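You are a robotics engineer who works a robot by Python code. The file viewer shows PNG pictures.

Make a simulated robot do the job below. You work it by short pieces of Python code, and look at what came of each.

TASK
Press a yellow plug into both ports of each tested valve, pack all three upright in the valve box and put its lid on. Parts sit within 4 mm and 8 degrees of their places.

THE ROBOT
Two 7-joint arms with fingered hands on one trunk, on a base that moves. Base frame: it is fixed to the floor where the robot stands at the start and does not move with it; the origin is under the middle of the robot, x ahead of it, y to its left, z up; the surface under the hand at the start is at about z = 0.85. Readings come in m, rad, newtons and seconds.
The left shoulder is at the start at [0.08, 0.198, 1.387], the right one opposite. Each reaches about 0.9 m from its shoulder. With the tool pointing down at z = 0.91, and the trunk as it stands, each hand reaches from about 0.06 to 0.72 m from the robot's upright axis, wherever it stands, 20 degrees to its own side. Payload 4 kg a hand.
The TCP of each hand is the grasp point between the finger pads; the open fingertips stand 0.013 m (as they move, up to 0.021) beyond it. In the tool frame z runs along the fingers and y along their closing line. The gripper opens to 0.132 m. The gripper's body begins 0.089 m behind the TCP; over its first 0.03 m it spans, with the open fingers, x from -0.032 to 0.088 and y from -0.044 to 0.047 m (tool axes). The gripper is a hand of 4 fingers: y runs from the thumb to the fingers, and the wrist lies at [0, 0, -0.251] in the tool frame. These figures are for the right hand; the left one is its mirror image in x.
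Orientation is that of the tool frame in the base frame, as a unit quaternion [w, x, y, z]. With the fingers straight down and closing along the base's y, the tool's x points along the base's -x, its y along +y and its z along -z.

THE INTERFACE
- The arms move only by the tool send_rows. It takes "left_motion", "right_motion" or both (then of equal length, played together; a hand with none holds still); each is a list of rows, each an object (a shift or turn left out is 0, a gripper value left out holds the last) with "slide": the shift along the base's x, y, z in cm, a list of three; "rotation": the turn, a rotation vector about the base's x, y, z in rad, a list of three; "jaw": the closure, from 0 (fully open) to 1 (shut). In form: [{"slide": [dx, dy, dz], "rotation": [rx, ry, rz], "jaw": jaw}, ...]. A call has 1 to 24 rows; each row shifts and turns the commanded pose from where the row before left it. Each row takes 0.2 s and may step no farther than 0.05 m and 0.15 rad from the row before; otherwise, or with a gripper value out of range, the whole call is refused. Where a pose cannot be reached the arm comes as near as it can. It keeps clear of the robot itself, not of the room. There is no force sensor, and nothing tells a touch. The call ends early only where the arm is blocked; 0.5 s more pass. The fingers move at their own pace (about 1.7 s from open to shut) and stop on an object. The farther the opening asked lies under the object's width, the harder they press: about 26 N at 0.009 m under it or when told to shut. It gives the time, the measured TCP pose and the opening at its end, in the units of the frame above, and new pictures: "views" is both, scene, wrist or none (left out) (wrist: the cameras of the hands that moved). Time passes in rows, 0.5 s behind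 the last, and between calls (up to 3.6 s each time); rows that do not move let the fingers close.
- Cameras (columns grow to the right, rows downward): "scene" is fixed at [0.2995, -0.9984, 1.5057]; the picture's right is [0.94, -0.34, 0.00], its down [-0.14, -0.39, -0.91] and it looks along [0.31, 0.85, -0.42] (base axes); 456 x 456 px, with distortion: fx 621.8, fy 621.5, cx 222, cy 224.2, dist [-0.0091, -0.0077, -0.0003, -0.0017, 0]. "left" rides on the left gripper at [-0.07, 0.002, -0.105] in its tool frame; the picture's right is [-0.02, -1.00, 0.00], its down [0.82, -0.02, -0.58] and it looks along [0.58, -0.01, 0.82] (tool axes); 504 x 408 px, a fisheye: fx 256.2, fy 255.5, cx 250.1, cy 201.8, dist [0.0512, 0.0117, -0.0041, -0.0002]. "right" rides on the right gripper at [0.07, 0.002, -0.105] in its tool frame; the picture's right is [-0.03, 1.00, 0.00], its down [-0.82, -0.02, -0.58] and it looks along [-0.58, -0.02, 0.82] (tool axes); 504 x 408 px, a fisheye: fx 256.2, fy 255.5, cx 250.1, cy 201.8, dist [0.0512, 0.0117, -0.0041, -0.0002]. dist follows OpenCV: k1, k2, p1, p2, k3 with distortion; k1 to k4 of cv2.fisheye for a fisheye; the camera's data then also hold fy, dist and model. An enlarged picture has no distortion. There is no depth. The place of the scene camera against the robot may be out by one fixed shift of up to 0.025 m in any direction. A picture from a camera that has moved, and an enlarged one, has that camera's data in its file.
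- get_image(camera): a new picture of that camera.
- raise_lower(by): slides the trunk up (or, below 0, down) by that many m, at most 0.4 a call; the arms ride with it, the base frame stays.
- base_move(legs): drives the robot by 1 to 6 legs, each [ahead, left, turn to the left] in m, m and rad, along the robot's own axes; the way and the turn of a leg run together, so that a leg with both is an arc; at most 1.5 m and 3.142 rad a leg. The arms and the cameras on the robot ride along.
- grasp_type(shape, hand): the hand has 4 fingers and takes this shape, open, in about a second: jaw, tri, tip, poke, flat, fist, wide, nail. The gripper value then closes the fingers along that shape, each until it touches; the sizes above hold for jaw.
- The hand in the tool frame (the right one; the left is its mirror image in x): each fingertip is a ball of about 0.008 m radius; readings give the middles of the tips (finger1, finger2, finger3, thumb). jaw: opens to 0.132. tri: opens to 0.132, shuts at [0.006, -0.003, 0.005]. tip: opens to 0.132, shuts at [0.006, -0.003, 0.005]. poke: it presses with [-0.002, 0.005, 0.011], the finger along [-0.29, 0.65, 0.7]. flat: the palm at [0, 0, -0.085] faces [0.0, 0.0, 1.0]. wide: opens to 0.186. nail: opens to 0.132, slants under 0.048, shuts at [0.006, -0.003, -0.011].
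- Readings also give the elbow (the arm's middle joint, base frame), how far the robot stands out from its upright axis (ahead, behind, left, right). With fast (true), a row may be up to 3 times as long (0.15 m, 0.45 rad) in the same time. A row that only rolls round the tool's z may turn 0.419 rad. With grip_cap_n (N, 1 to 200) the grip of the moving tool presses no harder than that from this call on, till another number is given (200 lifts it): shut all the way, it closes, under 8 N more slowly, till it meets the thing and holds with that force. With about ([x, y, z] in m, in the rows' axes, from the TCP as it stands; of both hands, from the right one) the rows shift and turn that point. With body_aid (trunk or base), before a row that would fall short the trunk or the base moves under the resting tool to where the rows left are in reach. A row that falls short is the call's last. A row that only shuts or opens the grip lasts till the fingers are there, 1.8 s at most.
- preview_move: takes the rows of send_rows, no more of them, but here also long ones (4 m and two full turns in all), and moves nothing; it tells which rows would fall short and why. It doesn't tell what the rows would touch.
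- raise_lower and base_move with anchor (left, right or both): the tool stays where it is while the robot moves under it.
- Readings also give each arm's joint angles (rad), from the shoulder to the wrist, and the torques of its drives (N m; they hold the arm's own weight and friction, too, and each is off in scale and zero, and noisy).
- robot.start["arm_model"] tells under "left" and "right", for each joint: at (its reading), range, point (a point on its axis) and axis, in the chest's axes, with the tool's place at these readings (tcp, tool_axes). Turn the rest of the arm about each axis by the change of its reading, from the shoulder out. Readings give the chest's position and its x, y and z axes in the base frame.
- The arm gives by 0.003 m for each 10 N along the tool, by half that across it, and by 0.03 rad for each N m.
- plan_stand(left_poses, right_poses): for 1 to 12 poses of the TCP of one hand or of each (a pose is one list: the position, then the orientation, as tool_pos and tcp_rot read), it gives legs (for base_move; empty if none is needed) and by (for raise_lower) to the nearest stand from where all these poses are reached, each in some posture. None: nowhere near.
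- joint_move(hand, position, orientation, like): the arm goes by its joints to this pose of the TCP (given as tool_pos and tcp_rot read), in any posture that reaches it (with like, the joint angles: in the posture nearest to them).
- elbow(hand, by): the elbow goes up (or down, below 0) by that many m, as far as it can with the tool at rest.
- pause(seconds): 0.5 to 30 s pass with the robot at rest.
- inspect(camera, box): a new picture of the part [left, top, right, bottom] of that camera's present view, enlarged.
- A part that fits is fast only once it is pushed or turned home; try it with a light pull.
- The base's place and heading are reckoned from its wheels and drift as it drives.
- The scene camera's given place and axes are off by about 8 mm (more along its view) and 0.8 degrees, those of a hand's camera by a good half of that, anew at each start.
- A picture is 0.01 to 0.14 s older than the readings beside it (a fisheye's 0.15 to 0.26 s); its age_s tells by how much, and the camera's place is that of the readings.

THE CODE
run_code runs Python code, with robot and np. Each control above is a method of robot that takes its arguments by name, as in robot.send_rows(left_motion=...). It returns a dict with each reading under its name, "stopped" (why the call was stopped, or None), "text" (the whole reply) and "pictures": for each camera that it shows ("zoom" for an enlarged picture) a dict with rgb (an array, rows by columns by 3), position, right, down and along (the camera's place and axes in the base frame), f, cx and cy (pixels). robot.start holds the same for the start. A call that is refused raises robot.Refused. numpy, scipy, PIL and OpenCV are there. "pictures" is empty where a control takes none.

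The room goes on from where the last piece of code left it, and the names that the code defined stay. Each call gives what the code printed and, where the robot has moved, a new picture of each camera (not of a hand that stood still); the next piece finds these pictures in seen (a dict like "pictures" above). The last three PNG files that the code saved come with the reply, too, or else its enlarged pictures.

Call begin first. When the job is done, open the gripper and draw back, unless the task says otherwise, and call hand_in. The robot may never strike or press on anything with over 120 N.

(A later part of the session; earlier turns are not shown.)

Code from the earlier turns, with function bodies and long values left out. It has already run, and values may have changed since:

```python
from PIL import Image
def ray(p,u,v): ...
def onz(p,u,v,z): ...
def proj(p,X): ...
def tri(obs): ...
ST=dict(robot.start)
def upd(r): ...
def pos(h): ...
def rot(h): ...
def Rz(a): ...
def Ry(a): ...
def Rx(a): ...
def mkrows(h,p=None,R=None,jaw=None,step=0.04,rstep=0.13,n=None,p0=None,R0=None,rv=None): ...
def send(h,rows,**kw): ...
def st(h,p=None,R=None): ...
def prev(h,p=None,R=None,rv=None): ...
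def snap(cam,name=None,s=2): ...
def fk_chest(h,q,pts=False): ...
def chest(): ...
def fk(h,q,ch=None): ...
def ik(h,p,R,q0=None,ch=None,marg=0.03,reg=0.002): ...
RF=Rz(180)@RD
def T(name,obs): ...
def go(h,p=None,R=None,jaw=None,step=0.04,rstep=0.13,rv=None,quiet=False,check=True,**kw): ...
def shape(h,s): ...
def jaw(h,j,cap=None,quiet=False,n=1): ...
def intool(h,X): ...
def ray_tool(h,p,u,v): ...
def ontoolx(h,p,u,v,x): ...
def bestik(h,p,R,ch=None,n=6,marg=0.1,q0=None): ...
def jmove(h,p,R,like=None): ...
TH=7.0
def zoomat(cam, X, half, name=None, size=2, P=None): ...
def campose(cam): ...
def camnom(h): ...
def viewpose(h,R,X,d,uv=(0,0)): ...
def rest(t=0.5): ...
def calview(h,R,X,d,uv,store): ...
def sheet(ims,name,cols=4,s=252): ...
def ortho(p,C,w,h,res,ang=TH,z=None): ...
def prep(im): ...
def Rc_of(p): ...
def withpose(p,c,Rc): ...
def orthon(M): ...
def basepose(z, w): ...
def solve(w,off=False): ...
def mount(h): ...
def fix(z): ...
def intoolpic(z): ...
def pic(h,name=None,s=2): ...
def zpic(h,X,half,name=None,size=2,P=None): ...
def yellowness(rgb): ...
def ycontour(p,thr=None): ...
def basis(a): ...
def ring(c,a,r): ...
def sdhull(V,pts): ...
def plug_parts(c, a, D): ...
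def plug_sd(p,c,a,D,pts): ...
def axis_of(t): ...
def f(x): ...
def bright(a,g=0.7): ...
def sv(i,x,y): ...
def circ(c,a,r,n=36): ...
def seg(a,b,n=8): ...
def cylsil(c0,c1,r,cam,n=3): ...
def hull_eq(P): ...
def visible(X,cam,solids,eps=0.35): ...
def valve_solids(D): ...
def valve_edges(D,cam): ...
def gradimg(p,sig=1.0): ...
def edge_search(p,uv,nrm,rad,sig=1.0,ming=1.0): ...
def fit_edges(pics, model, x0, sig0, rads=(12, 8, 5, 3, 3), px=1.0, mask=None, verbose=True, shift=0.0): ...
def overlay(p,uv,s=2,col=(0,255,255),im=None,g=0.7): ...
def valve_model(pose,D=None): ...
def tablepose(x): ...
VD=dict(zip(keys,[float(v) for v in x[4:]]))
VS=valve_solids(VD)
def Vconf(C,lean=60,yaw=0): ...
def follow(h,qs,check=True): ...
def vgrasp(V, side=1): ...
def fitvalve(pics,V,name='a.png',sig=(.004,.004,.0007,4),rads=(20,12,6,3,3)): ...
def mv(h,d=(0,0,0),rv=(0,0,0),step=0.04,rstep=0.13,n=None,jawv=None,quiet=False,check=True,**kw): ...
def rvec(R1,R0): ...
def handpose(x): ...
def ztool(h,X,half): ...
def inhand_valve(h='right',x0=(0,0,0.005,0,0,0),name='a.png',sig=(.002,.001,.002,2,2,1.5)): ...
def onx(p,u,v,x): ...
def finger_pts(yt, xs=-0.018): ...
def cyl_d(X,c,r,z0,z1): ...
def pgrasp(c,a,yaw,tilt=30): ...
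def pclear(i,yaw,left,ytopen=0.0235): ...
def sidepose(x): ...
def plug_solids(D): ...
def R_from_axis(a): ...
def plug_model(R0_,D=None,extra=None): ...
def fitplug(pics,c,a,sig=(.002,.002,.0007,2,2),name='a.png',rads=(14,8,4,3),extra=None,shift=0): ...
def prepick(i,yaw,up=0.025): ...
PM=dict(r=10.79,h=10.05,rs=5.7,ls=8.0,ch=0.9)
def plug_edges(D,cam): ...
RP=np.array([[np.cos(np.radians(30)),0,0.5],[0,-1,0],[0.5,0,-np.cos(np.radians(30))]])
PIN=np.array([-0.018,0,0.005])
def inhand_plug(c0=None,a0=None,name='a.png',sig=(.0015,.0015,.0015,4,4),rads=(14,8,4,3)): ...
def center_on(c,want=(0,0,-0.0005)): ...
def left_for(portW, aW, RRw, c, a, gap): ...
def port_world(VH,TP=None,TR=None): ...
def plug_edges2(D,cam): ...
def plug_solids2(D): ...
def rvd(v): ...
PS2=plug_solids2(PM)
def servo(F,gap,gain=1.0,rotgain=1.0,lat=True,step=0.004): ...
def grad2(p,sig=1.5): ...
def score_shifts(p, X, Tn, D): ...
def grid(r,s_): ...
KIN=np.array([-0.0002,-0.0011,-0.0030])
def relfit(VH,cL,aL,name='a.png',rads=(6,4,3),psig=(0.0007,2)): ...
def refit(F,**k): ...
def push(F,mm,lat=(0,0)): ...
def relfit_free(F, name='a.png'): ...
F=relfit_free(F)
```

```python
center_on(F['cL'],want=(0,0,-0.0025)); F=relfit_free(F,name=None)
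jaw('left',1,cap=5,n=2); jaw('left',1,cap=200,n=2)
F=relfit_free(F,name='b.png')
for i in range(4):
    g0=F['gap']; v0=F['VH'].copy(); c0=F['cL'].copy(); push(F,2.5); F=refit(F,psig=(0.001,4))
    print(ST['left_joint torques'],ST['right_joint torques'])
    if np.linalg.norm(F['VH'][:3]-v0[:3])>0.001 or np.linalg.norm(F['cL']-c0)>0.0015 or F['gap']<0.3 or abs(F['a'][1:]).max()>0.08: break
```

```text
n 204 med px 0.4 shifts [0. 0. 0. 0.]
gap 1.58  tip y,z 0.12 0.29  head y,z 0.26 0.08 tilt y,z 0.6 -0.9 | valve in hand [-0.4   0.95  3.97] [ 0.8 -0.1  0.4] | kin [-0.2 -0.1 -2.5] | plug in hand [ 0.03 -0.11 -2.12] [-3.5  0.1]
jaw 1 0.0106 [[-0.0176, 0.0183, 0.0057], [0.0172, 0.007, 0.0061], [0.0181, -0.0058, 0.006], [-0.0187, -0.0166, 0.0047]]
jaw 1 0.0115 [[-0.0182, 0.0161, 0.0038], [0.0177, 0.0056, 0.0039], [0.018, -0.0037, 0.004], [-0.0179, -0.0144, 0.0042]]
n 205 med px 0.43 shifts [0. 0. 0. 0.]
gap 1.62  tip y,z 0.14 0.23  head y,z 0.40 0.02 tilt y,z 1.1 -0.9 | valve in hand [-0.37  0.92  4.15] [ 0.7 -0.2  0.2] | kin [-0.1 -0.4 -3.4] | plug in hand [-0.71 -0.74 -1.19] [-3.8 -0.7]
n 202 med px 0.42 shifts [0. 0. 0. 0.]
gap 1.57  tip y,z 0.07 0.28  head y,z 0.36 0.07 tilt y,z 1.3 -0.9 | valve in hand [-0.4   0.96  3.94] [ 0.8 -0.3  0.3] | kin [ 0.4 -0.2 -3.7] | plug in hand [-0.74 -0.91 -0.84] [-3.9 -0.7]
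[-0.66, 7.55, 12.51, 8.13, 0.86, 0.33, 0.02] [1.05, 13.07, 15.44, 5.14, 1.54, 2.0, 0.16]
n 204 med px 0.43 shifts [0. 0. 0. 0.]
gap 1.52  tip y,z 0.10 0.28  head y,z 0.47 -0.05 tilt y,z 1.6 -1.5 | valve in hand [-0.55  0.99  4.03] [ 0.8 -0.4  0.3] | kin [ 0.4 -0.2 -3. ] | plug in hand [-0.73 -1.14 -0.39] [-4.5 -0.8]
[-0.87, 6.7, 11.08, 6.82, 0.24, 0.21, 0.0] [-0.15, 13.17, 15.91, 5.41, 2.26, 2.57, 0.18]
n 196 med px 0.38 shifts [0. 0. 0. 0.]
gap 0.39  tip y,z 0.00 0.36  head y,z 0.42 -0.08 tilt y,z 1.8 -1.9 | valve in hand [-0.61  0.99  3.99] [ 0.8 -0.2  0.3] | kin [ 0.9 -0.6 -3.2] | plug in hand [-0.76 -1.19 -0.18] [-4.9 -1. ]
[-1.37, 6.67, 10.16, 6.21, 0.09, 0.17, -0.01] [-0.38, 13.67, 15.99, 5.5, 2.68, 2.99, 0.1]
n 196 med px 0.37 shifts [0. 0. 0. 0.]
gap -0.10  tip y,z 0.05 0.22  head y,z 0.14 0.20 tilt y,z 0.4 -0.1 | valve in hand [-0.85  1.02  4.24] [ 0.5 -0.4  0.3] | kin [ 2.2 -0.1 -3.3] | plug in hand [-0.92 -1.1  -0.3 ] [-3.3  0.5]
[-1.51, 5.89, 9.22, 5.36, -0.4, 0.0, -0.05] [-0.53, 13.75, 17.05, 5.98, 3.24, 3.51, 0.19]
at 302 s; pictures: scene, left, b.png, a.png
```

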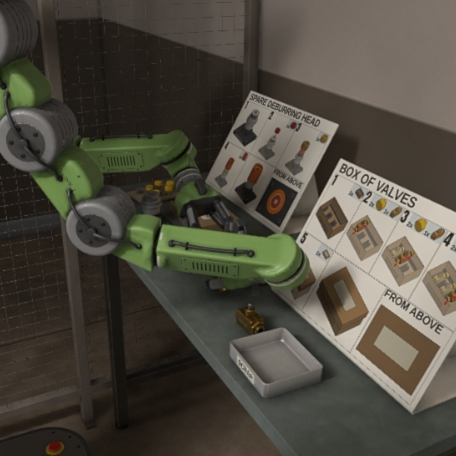

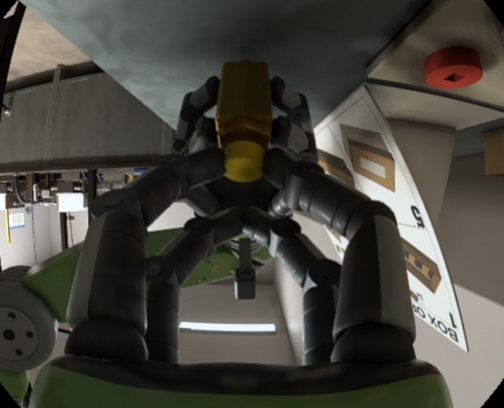

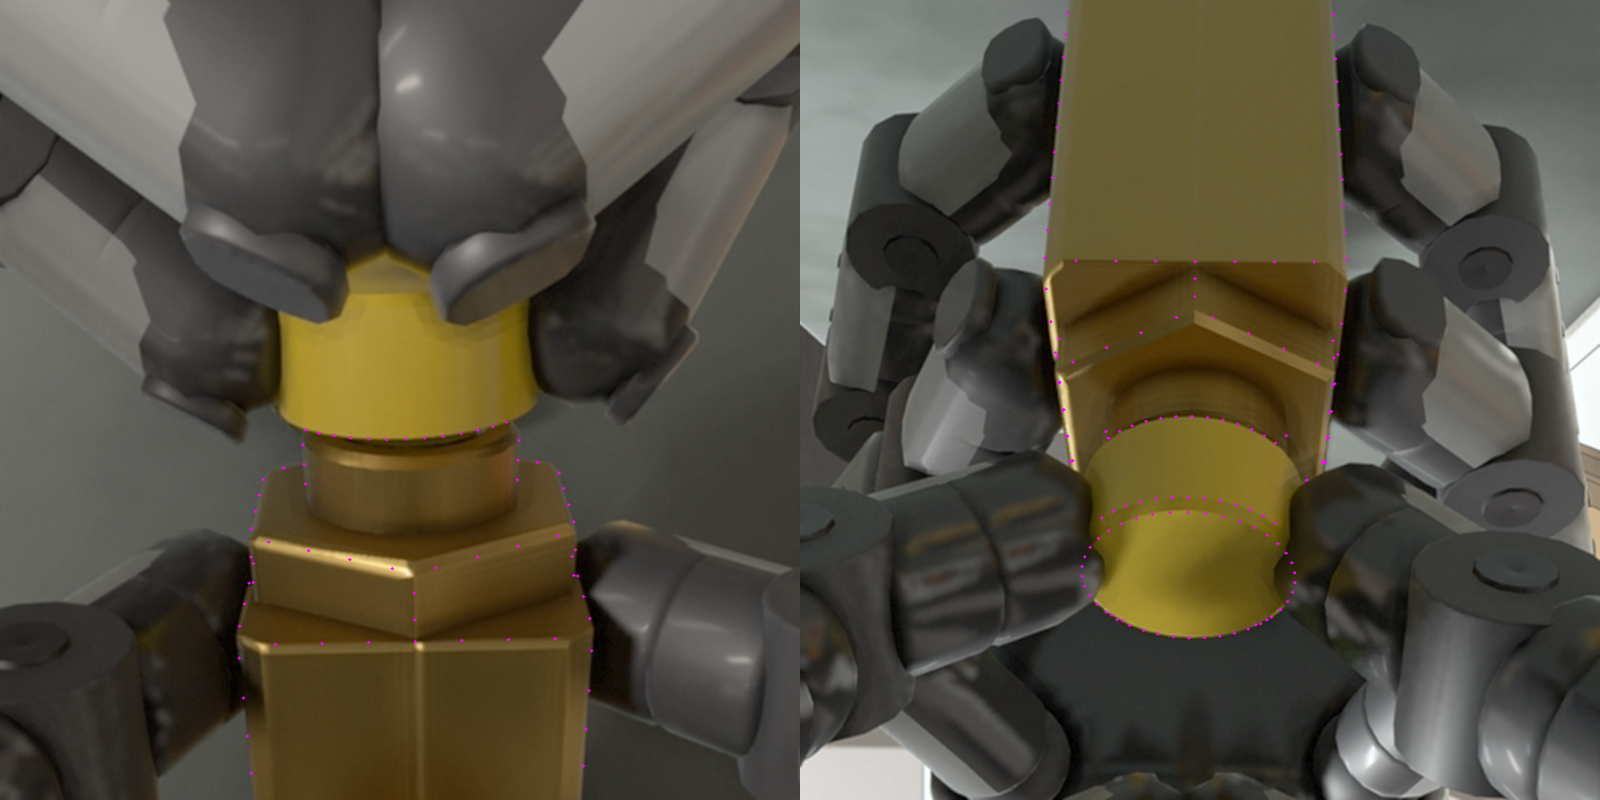

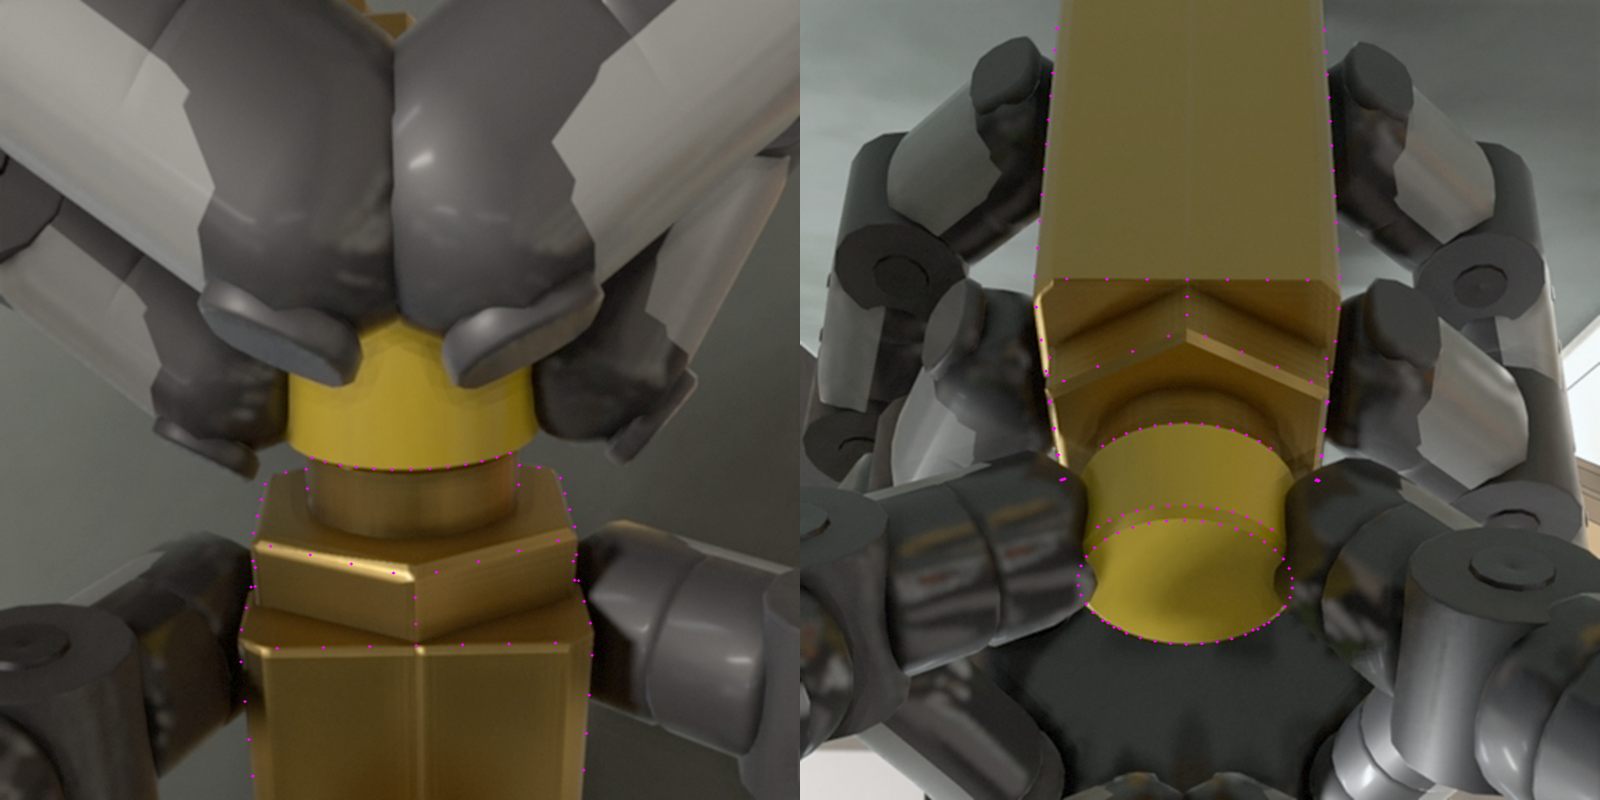

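```python
push(F,2); F=refit(F,psig=(0.001,4),name=None); print(ST['right_joint torques'])
push(F,-14); F=refit(F,psig=(0.001,4),name=None); print('pull',ST['right_joint torques'])
push(F,4.5); print('neutral',ST['right_joint torques'])
jaw('left',0.76); F=relfit_free(F)
```

```text
n 196 med px 0.42 shifts [0. 0. 0. 0.]
gap -0.19  tip y,z 0.06 0.11  head y,z 0.06 0.22 tilt y,z 0.0 0.5 | valve in hand [-0.88  1.06  4.11] [ 0.4 -0.3  0.3] | kin [-0.  -0.3 -4.2] | plug in hand [-1.21 -1.09  0.08] [-2.9  1. ]
[-1.06, 13.76, 16.66, 5.9, 3.74, 3.84, 0.14]
n 200 med px 0.41 shifts [0. 0. 0. 0.]
gap 0.65  tip y,z 0.10 0.32  head y,z 0.19 -0.18 tilt y,z 0.4 -2.2 | valve in hand [-0.23  0.64  3.94] [ 0.4 -0.6  0. ] | kin [ 1.1 -0.4 -3. ] | plug in hand [-0.75 -0.55 -1.52] [-5.2 -0.2]
pull [2.31, 13.72, 15.65, 4.88, 0.41, 1.07, 0.2]
neutral [0.99, 13.11, 15.3, 5.17, 1.27, 1.5, 0.18]
jaw 0.76 0.0328 [[-0.0186, 0.0245, 0.0056], [0.0179, 0.0232, 0.0048], [0.0176, -0.0232, 0.0053], [-0.0191, -0.0249, 0.0048]]
n 203 med px 0.41 shifts [0. 0. 0. 0.]
gap 0.65  tip y,z 0.02 0.37  head y,z 0.14 -0.09 tilt y,z 0.5 -2.0 | valve in hand [-0.45  0.77  3.95] [ 0.3 -0.3  0.2] | kin [ 0.9 -0.1 -3.8] | plug in hand [-0.28 -1.17 -1.76] [-4.8  0.1]
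at 310 s; pictures: scene, left, a.png
```

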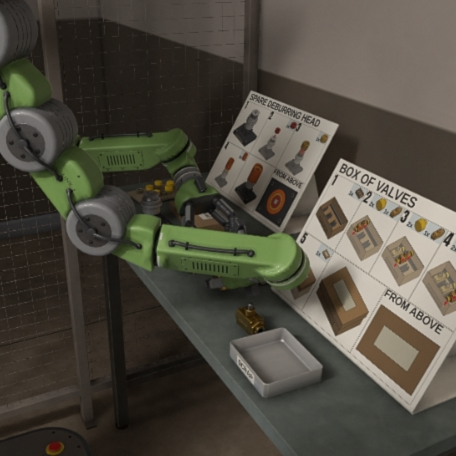

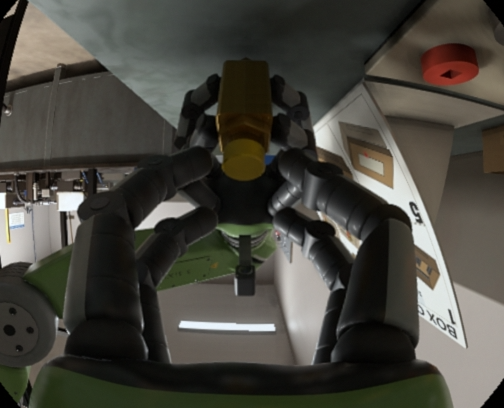

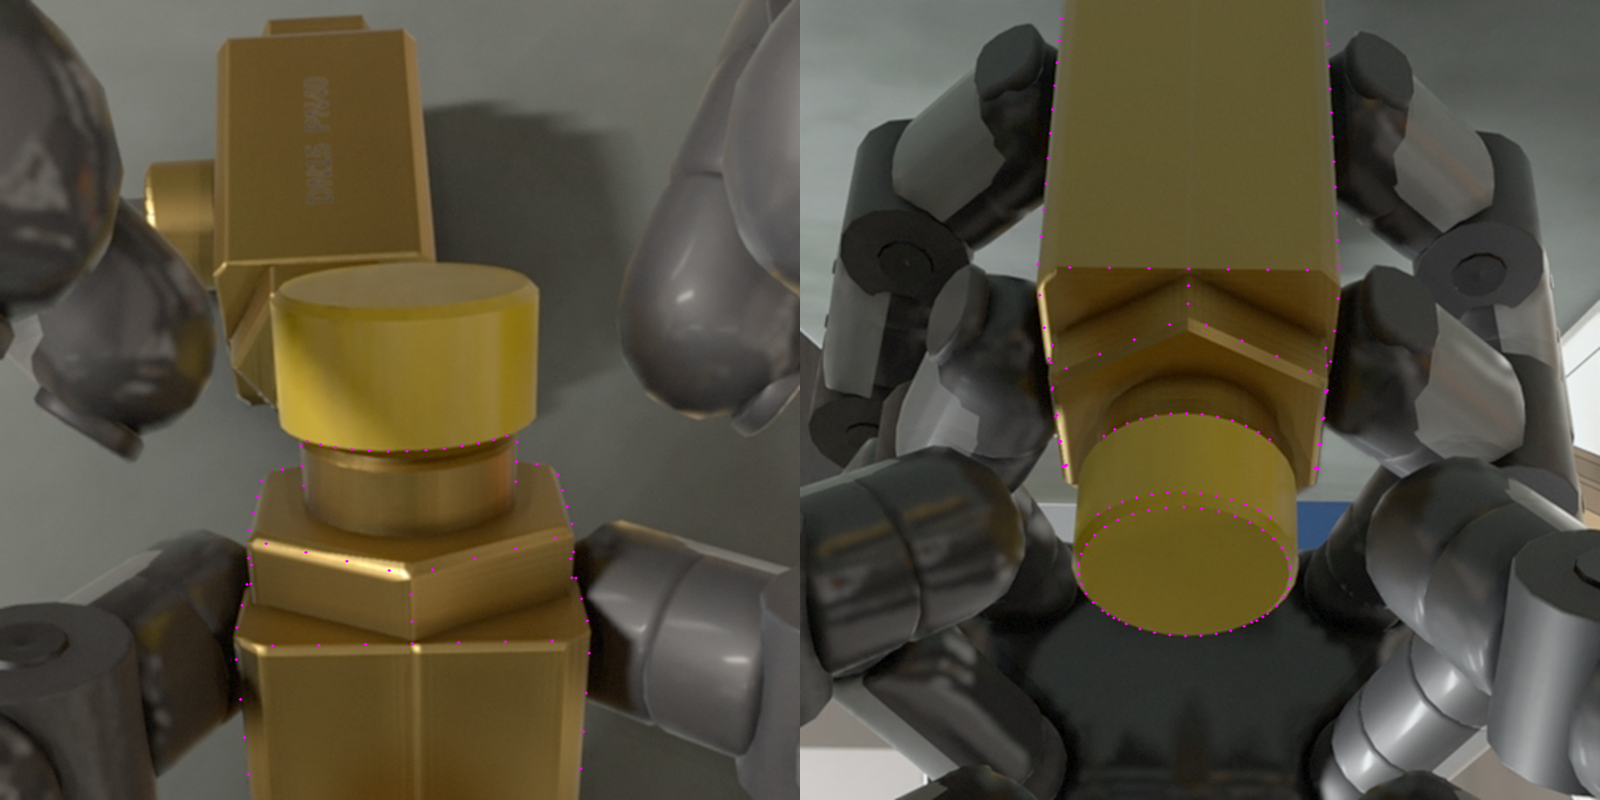

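```python
center_on(F['cL'],want=(0,0,-0.020)); jaw('left',0.97,n=2); rest()
def relfit_top(F,name='a.png'):
    return relfit_free(F,name)
zr=ztool('right',np.array([0.04,0,0.003]),70); zl=ztool('left',PIN-RP[:,2]*0.018,70)
sheet([bright(zr['rgb']),bright(zl['rgb'])],'a.png',2,800)
```

```text
jaw 0.97 0.0029 [[-0.0184, 0.0092, 0.0045], [0.0188, 0.0093, 0.0046], [0.0188, -0.0079, 0.0045], [-0.0191, -0.0094, 0.0052]]
at 313 s; pictures: scene, left, a.png
```

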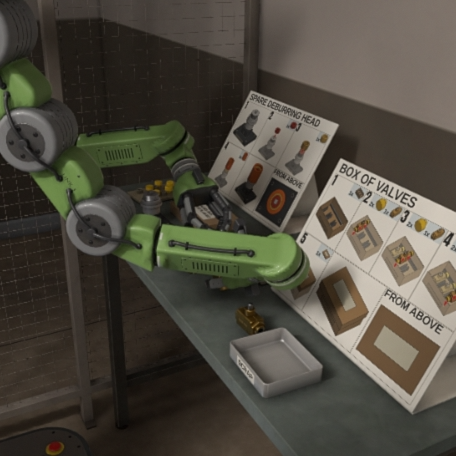

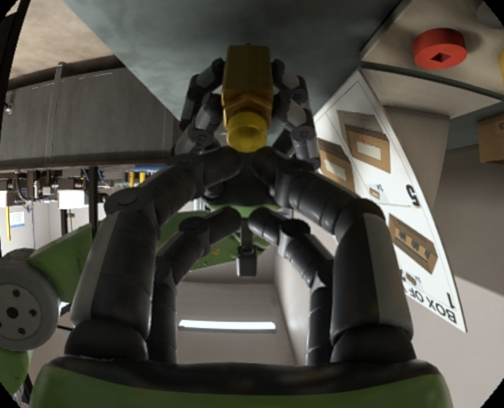

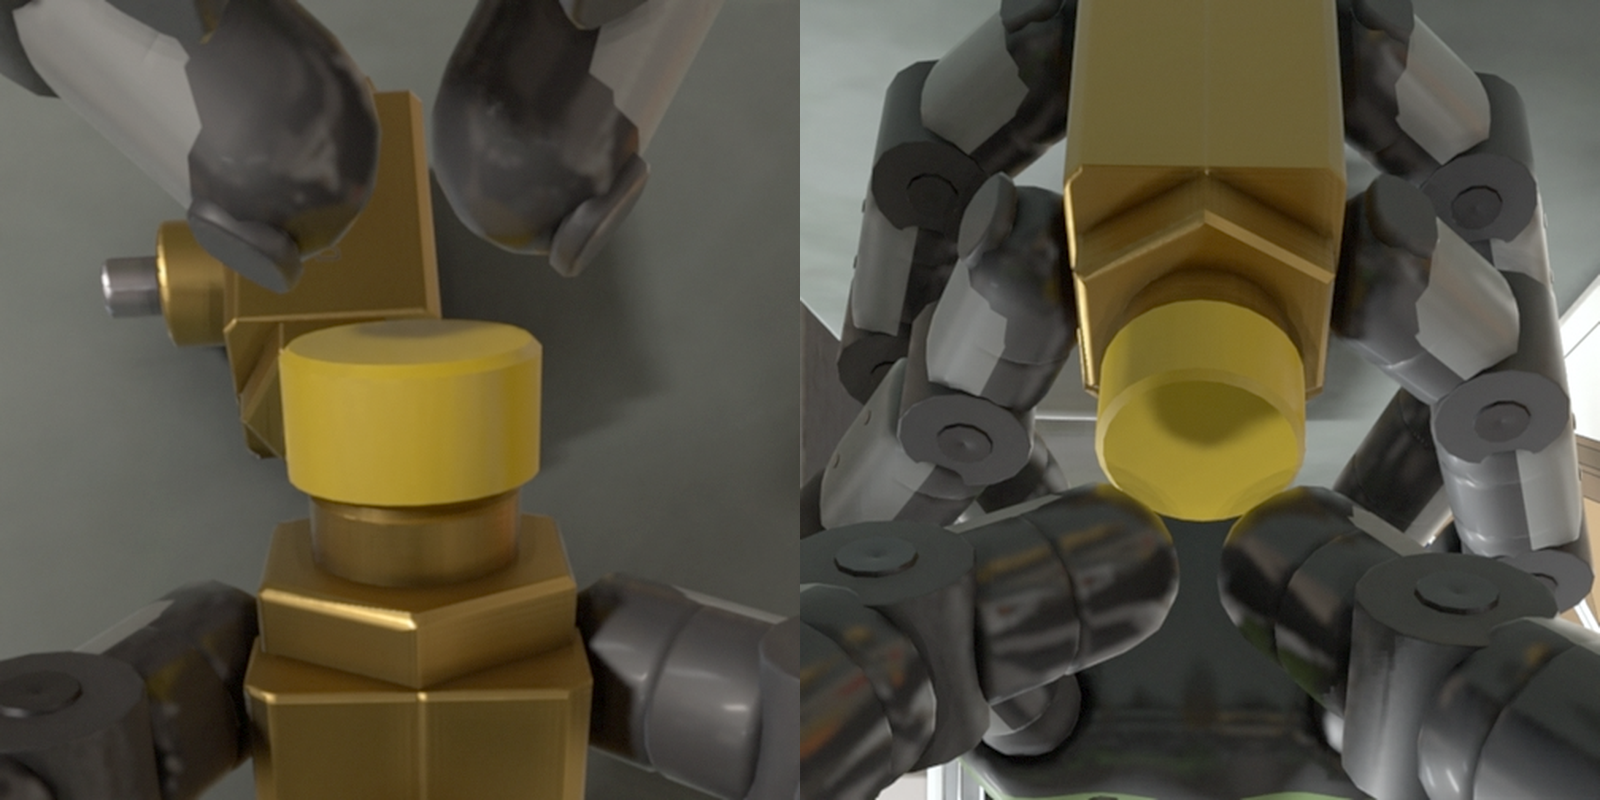

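```python
def gapfit(VH,g0=0.3,name='a.png',top=False):
    zr=ztool('right',np.array([0.028,0,0.002]),62); p=intoolpic(zr)
    def m(x,p,wantvis):
        cv,Rv=handpose(x[:6]); Rp=Rv@rvd([0,x[7],x[8]])@Ry(90)@Rz(180); piv=cv+Rv@np.array([VD['px']-3,0,0])/1000
        cp=piv+Rp[:,2]*(3+x[6]+PM['h']/2)/1000
        camv=Rv.T@(p['position']-cv)*1000; camp=Rp.T@(p['position']-cp)*1000
        Xv,Tv=valve_edges(VD,camv); Xp,Tp=plug_edges2(PM,camp); Xvw=cv+Xv@Rv.T/1000; Xpw=cp+Xp@Rp.T/1000; vis=None
        if wantvis:
            v1=visible(Xv,camv,VS)&visible((Xvw-cp)@Rp*1000,camp,PS2,-0.3)
            v2=visible(Xp,camp,PS2,0.12)&visible((Xpw-cv)@Rv*1000,camv,VS,-0.3)
            if not top: v2&=Xp[:,2]<0
            vis=np.r_[v1,v2]
        return np.vstack([Xvw,Xpw]),np.vstack([Tv@Rv.T,Tp@Rp.T]),vis
    x0=np.r_[VH,g0,0,0]; X,Tn,vis=m(x0,p,True); G=grid(0.0021,0.0003)
    x0[:3]+=G[(score_shifts(p,X[vis],Tn[vis],G)-(G**2).sum(1)/0.001**2).argmax()]
    x,sd=fit_edges([p],m,x0,np.r_[[.0005]*3,[.7]*3,1,1,1],rads=(10,6,3,3),verbose=False)
    print(f"gap {x[6]:.2f} tilt {x[7]:.1f} {x[8]:.1f} | valve {np.round(x[:3]*1000,2)} {np.round(x[3:6],1)} | J5 {ST['right_joint torques'][4]} J6 {ST['right_joint torques'][5]} z {pos('right')[2]:.4f}")
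    if name: X,_,vis=m(x,p,True); Image.fromarray(overlay(p,proj(p,X[vis]),col=(255,0,255))).save(name)
    return x[:6],x[6]
jaw('left',1,n=2); VH=F['VH']; VH,g=gapfit(VH,0.6,None)
tot=0
for mm in (5,4,4,4,4):
    push(F,mm); tot+=mm; V2,g=gapfit(VH,g); d=np.linalg.norm(V2[:3]-VH[:3]); VH=V2
    if d>0.001: break
```

```text
jaw 1 0.0 [[-0.0184, 0.005, 0.0046], [0.0188, 0.0041, 0.0032], [0.0184, -0.0042, 0.0036], [-0.0197, -0.0041, 0.0047]]
gap 0.78 tilt 0.3 0.8 | valve [-0.53  0.9   3.85] [ 0.1 -0.4  0. ] | J5 1.5 J6 1.76 z 0.8995
gap 0.79 tilt 0.2 0.7 | valve [-0.59  0.98  3.96] [ 0.1 -0.4  0. ] | J5 1.5 J6 1.78 z 0.8995
gap 0.37 tilt 0.0 -0.2 | valve [-1.16  1.22  4.63] [-0.2  0.9 -0.2] | J5 2.7 J6 2.94 z 0.8984
gap 0.27 tilt 0.1 -0.1 | valve [-1.01  1.06  4.25] [0.1 1.2 0.1] | J5 3.95 J6 3.93 z 0.8975
gap 0.29 tilt 0.2 -0.1 | valve [-1.28  1.2   4.28] [0.4 1.5 0.3] | J5 4.67 J6 4.66 z 0.8965
gap 0.31 tilt 0.2 -0.1 | valve [-1.39  1.31  4.18] [0.6 1.6 0.9] | J5 5.55 J6 5.12 z 0.8957
at 322 s; pictures: scene, right, left, a.png
```

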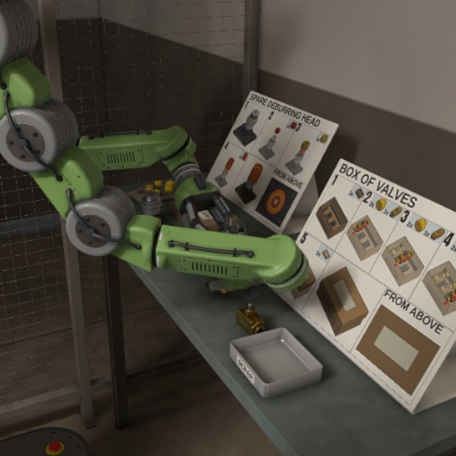

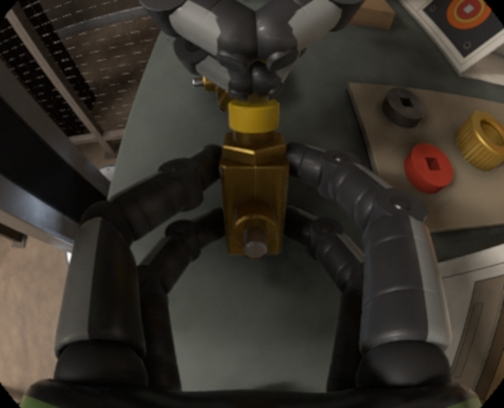

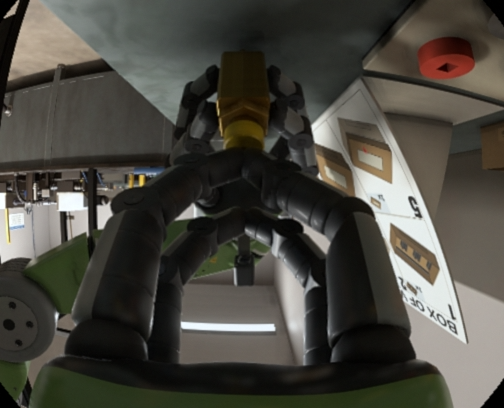

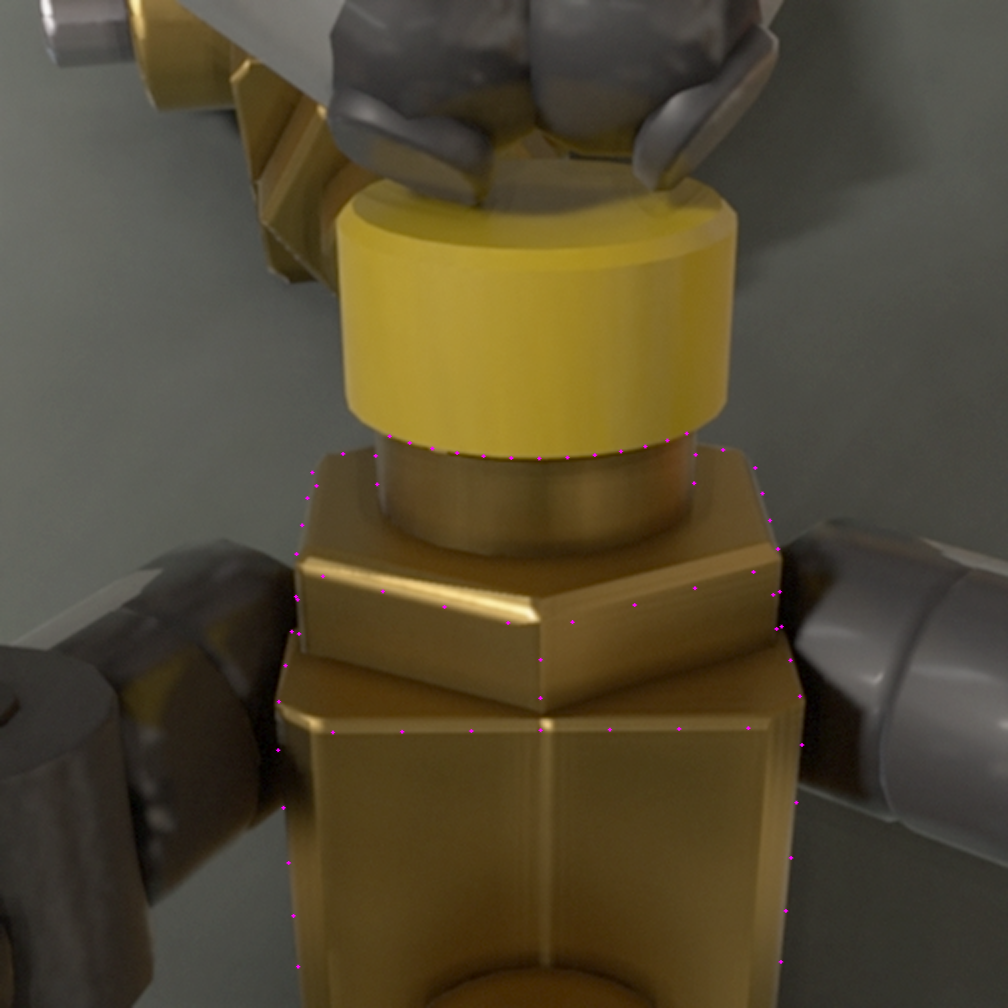

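```python
push(F,-tot); VH,g=gapfit(VH,g,None); F['VH']=VH; F['c']=np.array([VD['px']+PM['h']/2,0,0]); F['a']=np.array([1.,0,0])
jaw('left',0.76); F=relfit_free(F,None)
center_on(F['cL'],want=(0,0,-0.0015)); F=relfit_free(F,None)
jaw('left',1,cap=5,n=2); jaw('left',1,cap=200,n=2); F=relfit_free(F,None); print(ST['right_joint torques'])
tot=0
for i in range(3):
    push(F,-2); tot+=2; F=refit(F,psig=(0.001,4)); print(ST['right_joint torques'])
    if F['gap']>0.5: break
```

```text
gap 0.33 tilt 0.2 0.2 | valve [-0.71  1.02  4.16] [0.9 1.6 0.5] | J5 1.46 J6 1.77 z 0.9002
jaw 0.76 0.0304 [[-0.0181, 0.0243, 0.0051], [0.0182, 0.023, 0.0044], [0.0182, -0.0239, 0.0046], [-0.018, -0.0241, 0.0059]]
n 201 med px 0.42 shifts [0. 0. 0. 0.]
gap 0.16  tip y,z 0.30 0.30  head y,z 0.17 0.02 tilt y,z -0.5 -1.2 | valve in hand [-0.6   1.06  4.12] [0.8 1.6 0.4] | kin [ 2.4  0.2 -4.2] | plug in hand [  1.8    1.32 -20.39] [-2.5  1.3]
n 200 med px 0.48 shifts [0. 0. 0. 0.]
gap -0.35  tip y,z 0.03 -0.92  head y,z 0.00 -1.21 tilt y,z -0.1 -1.3 | valve in hand [-0.6   1.08  4.33] [0.7 1.8 0.3] | kin [ 0.8 -0.  -3.1] | plug in hand [-0.53 -0.47 -1.21] [-2.3  0.9]
jaw 1 0.0119 [[-0.0179, 0.0185, 0.0061], [0.0177, 0.0078, 0.0059], [0.0177, -0.0084, 0.0047], [-0.0174, -0.017, 0.0039]]
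jaw 1 0.0112 [[-0.0183, 0.0149, 0.0045], [0.0177, 0.0043, 0.0041], [0.0182, -0.0048, 0.0043], [-0.0179, -0.0155, 0.0039]]
n 191 med px 0.46 shifts [0. 0. 0. 0.]
gap -0.36  tip y,z 0.04 -0.90  head y,z 0.03 -1.23 tilt y,z -0.1 -1.4 | valve in hand [-0.48  1.09  4.2 ] [0.5 1.8 0.3] | kin [ 0.7 -0.  -3.3] | plug in hand [-1.1  -0.39 -0.32] [-2.5  0.7]
[1.11, 13.0, 14.84, 5.26, 1.19, 1.42, 0.2]
n 197 med px 0.4 shifts [0. 0. 0. 0.]
gap 0.17  tip y,z 0.12 0.25  head y,z 0.14 -0.03 tilt y,z 0.1 -1.2 | valve in hand [-0.56  1.01  4.23] [0.7 1.4 0.2] | kin [ 1.  -1.1 -3. ] | plug in hand [-0.52 -0.23 -0.89] [-2.8  0.4]
[1.45, 12.82, 15.38, 5.35, 0.81, 1.16, 0.22]
n 206 med px 0.41 shifts [0. 0. 0. 0.]
gap 1.35  tip y,z 0.06 0.27  head y,z 0.15 -0.16 tilt y,z 0.4 -1.9 | valve in hand [-0.43  1.    4.  ] [0.6 1.2 0.2] | kin [ 1.2 -0.4 -3.5] | plug in hand [-0.46 -0.13 -1.09] [-3.6  0.1]
[2.09, 12.66, 14.85, 5.03, 0.36, 0.85, 0.26]
at 334 s; pictures: scene, right, left, a.png
```

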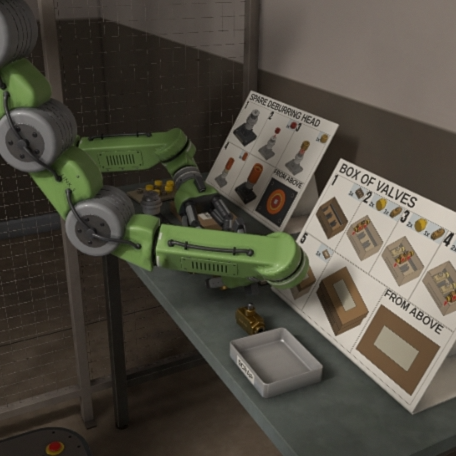

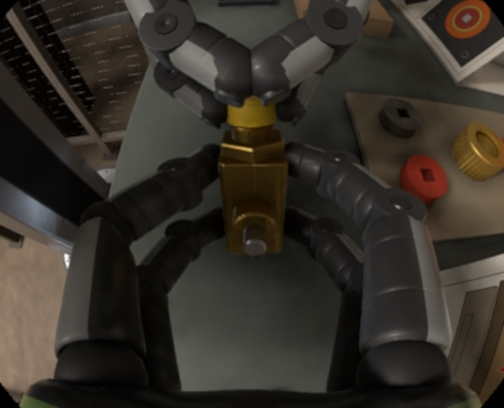

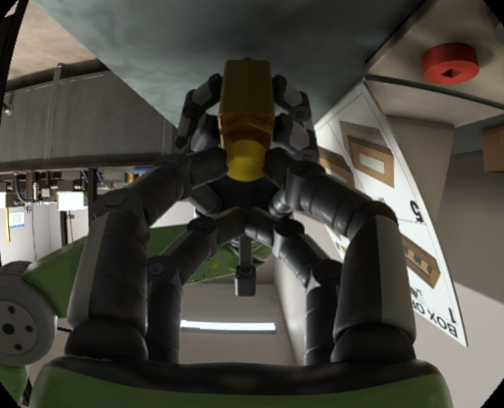

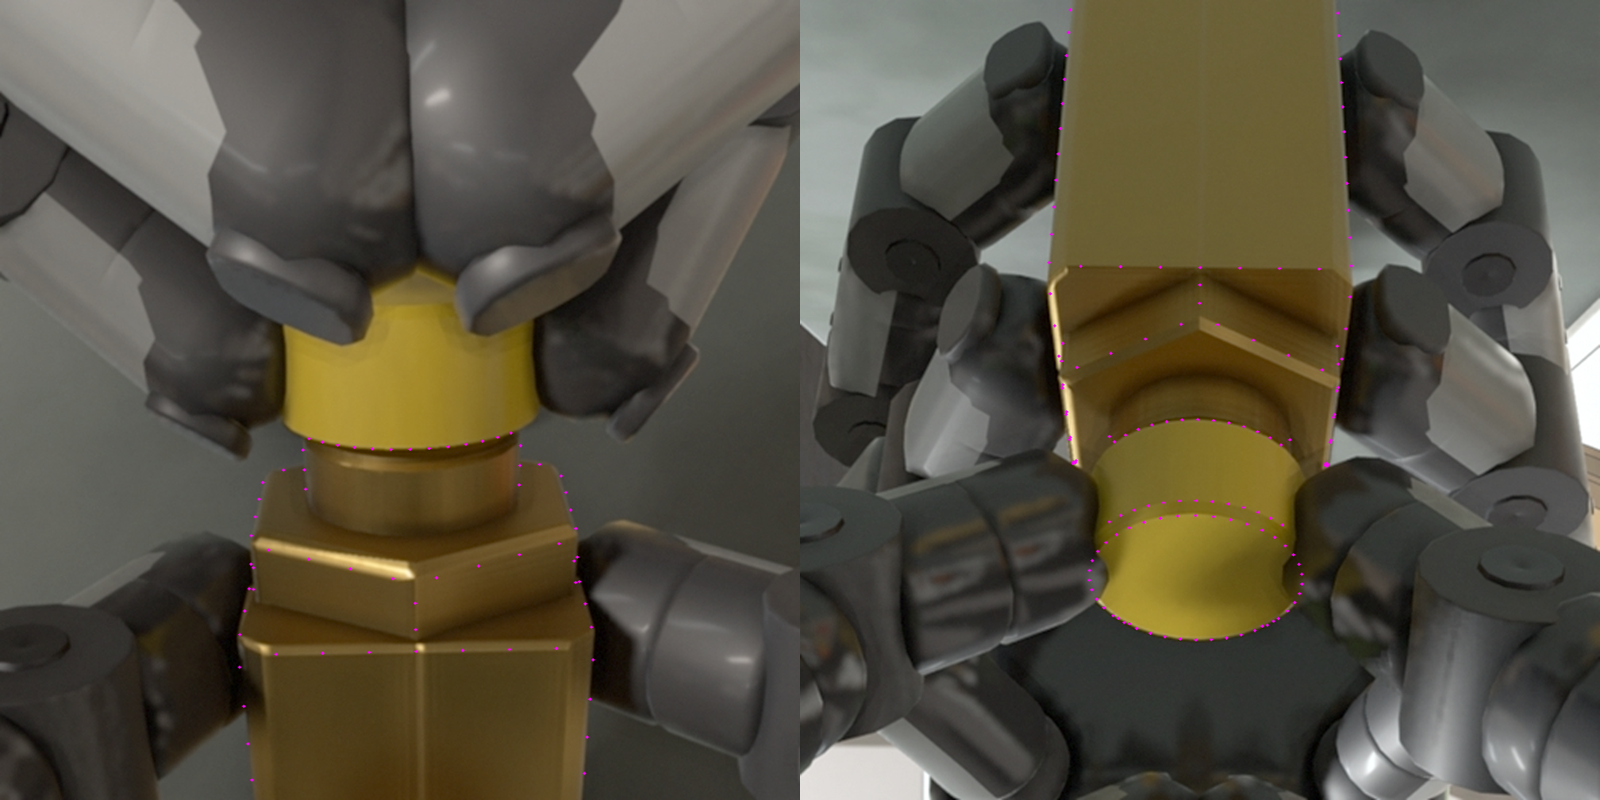

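```python
push(F,4); push(F,11); F=refit(F,psig=(0.001,4),name=None); print(ST['right_joint torques'])
push(F,-7); print(ST['right_joint torques']); jaw('left',0.74); rest()
mv('left',F['RvW']@np.array([0.03,0,0]),step=0.01); rest()
VH,g=gapfit(F['VH'],0.2,top=True)
```

```text
n 197 med px 0.45 shifts [0. 0. 0. 0.]
gap 0.11  tip y,z 0.06 0.22  head y,z 0.04 0.02 tilt y,z -0.1 -0.9 | valve in hand [-0.98  1.3   3.75] [0.9 1.2 0.4] | kin [ 0.8 -0.5 -4.1] | plug in hand [-0.79 -0.82  0.8 ] [-3.1  1.2]
[-1.7, 12.89, 16.2, 5.7, 3.9, 3.76, 0.07]
[0.01, 13.05, 16.22, 5.79, 2.29, 2.64, 0.16]
jaw 0.74 0.0345 [[-0.0182, 0.0249, 0.006], [0.0181, 0.0249, 0.0049], [0.0175, -0.0238, 0.0059], [-0.0183, -0.0256, 0.0053]]
left pos [0.6878 0.0795 0.9738] open 0.0345 J [-0.46 -0.1   0.76  1.06  1.34 -1.51 -2.32]
gap -0.25 tilt 2.3 -0.2 | valve [-0.95  1.23  4.34] [0.8 1.1 0. ] | J5 1.47 J6 1.76 z 0.8989
at 345 s; pictures: scene, left, a.png
```

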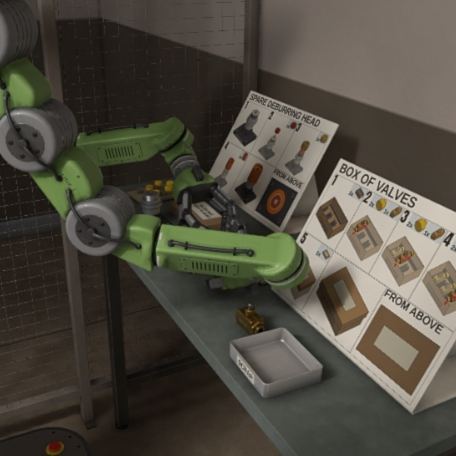

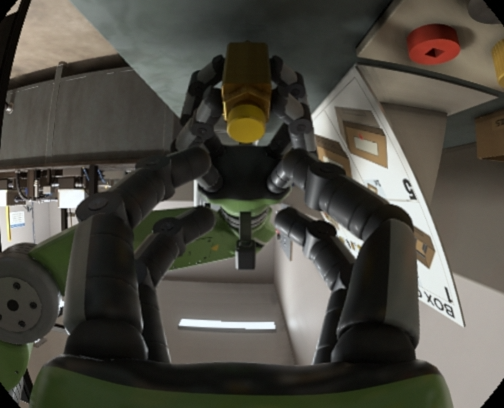

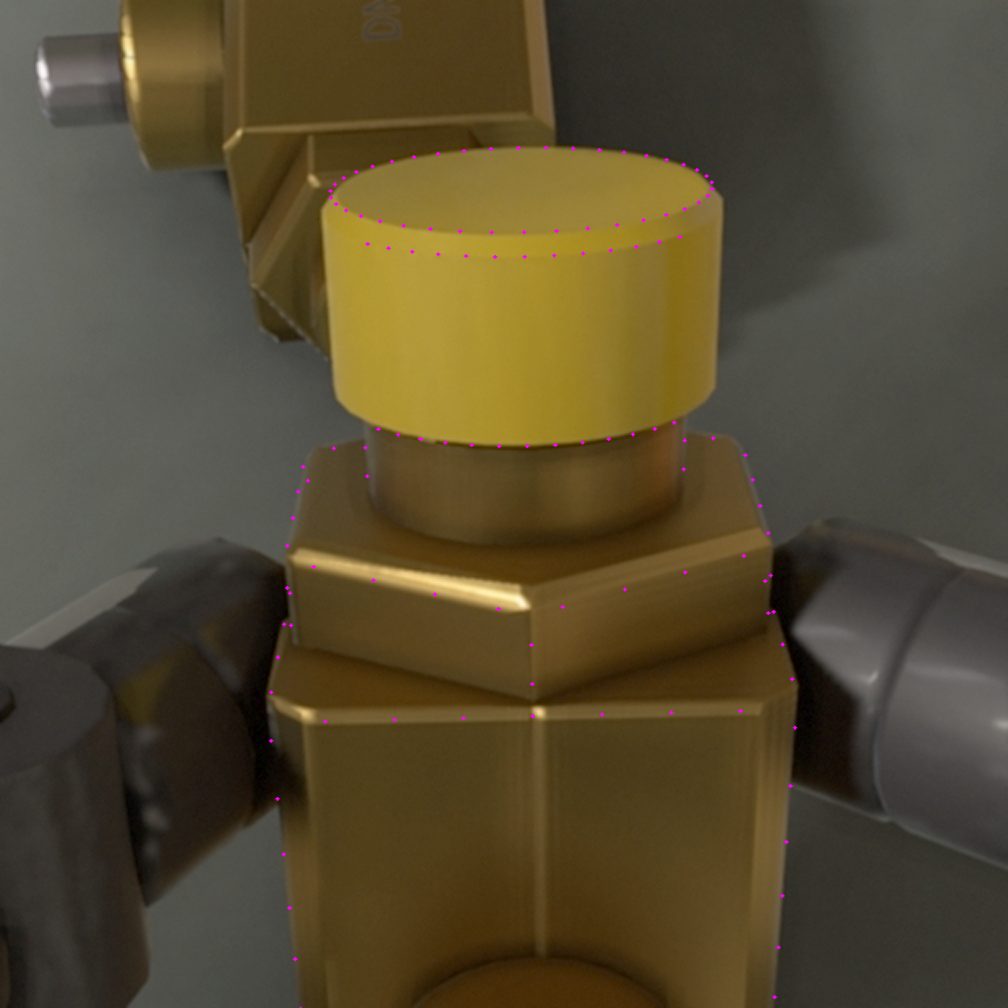

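```python
def left_out():
    go('left',[0.68,0.16,1.02],None,quiet=True)
    go('left',[0.68,0.25,1.02],Rz(TH-90)@RF@Ry(45),quiet=True)
    go('left',[0.68,0.48,1.02],Rz(TH-90)@RF@Ry(35))
ZV=0.8666
def lean_to(C,l0,l1,extra=0.0):
    for lean in np.linspace(l0,l1,4)[1:]:
        t=np.radians(lean); zc=0.851+0.010+max((0.0375+extra)*np.sin(t)+0.0108*np.cos(t),0.025*np.sin(t)+0.0156*np.cos(t))
        p_,R_,_,_=Vconf([C[0],C[1],zc],lean)
        go('right',p_,R_,step=0.012,rstep=0.06,quiet=True)
    st('right')
def place_valve(h,xy,yawaxis,VH):
    # yawaxis: heading of the tool's x
    c,Rv=handpose(VH); R=Rz(yawaxis)@Rv.T
    p=np.r_[xy,ZV]-R@c
    go(h,p+[0,0,0.012],R,step=0.015,rstep=0.07,quiet=True); rest(); z=pic(h)
    mv(h,p-z['TP']-[0,0,0.0004],rvec(R,z['TR']),step=0.004,quiet=True); rest()
    jaw(h,0.62,quiet=True); mv(h,[0,0,0.065],step=0.02); return np.r_[xy,ZV,yawaxis]
def pick_valve(V,side,name='b.png',lift=0.012):
    pg,Rg=vgrasp(V,side); go('right',pg+[0,0,0.065],Rg,quiet=True); rest()
    z=zpic('right',V[:3],66); V=fitvalve([z],V,name,rads=(25,15,8,4,3))
    pg,Rg=vgrasp(V,side)
    mv('right',pg-z['TP'],rvec(Rg,z['TR']),step=0.015,quiet=True)
    jaw('right',1,cap=12,quiet=True); jaw('right',1,cap=200,n=2)
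    mv('right',[0,0,lift],step=0.005); rest()
    return inhand_valve(x0=(0,0,0.0042,0,0,0))
CV=np.array([0.69,0.05])
left_out()
lean_to(CV,60,0)
V=place_valve('right',CV,TH+90,VH)
mv('right',rv=[0,0,np.pi*0.999],rstep=0.3)
VH=pick_valve(V,-1)
left=[1,2,3,4,5]
yaws=np.arange(-60,121,10); print(' ',yaws)
for i in left: print(i,np.round([pclear(i,y,left)*1000 for y in yaws],0))
```

```text
left pos [0.6822 0.4789 1.0214] open 0.0345 J [ 0.33 -0.14  1.22  0.79  1.75 -2.66 -2.13] perr [ 2.2 -1.1  1.4] rerr [ 0.29 -0.1  -0.08]
right pos [0.6888 0.0486 0.8831] open 0.0240 J [ 0.09  0.08  0.09  1.75  0.97 -2.49  0.89]
right pos [0.6893 0.0509 0.9359] open 0.0513 J [ 0.07  0.    0.32  1.74  1.24 -2.82  1.18]
right pos [0.6907 0.0509 0.9348] open 0.0513 J [ 0.1   0.1   0.14  1.78  1.2  -2.74 -2.05]
n 160 med px 0.52 shifts [0. 0.]
valve [ 0.6908  0.0497  0.8673 96.5884] d [ 0.8411 -0.3134  0.6907]
jaw 1 0.0245 [[0.0185, 0.0192, 0.0048], [-0.0187, 0.0189, 0.0047], [-0.018, -0.019, 0.0043], [0.0187, -0.0199, 0.0034]]
right pos [0.6913 0.051  0.8823] open 0.0245 J [ 0.09  0.12  0.01  1.76  0.92 -2.41 -2.3 ]
n 159 med px 0.45 shifts [0. 0.]
in hand [0.5267 0.236  3.6606] [ 0.235  -0.3464 -0.1505] sd [0.055  0.0489 0.0958] [0.1229 0.1292 0.09  ]
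  [-60 -50 -40 -30 -20 -10   0  10  20  30  40  50  60  70  80  90 100 110 120]
1 [-6. -6. -3. -3. -0.  2. -2. -5. -6. -5. -2.  1. -2. -3. -3. -3. -3. -3. -3.]
2 [ -1.  -3.  -3.  -2.  -1.  -1.  -1.   1.   2.  -0.  -4.  -9. -11. -11.  -9.  -6.  -2.  -2.  -3.]
3 [ -3.  -0.  -2.  -8. -11. -12. -11.  -8.  -4.  -4.  -7.  -8.  -9.  -8.  -4.  -0.   3.   1.  -4.]
4 [-3. -3. -3. -0. -0. -4. -5. -5. -2.  2.  4.  1. -1. -3. -3. -3. -3. -4. -5.]
5 [ -4.  -5.  -8. -10.  -9.  -7.  -2.  -0.   2.   2.   2.   2.   1.  -0.  -4.  -5.  -5.  -5.  -4.]
at 370 s; pictures: scene, right, left, b.png, a.png
```

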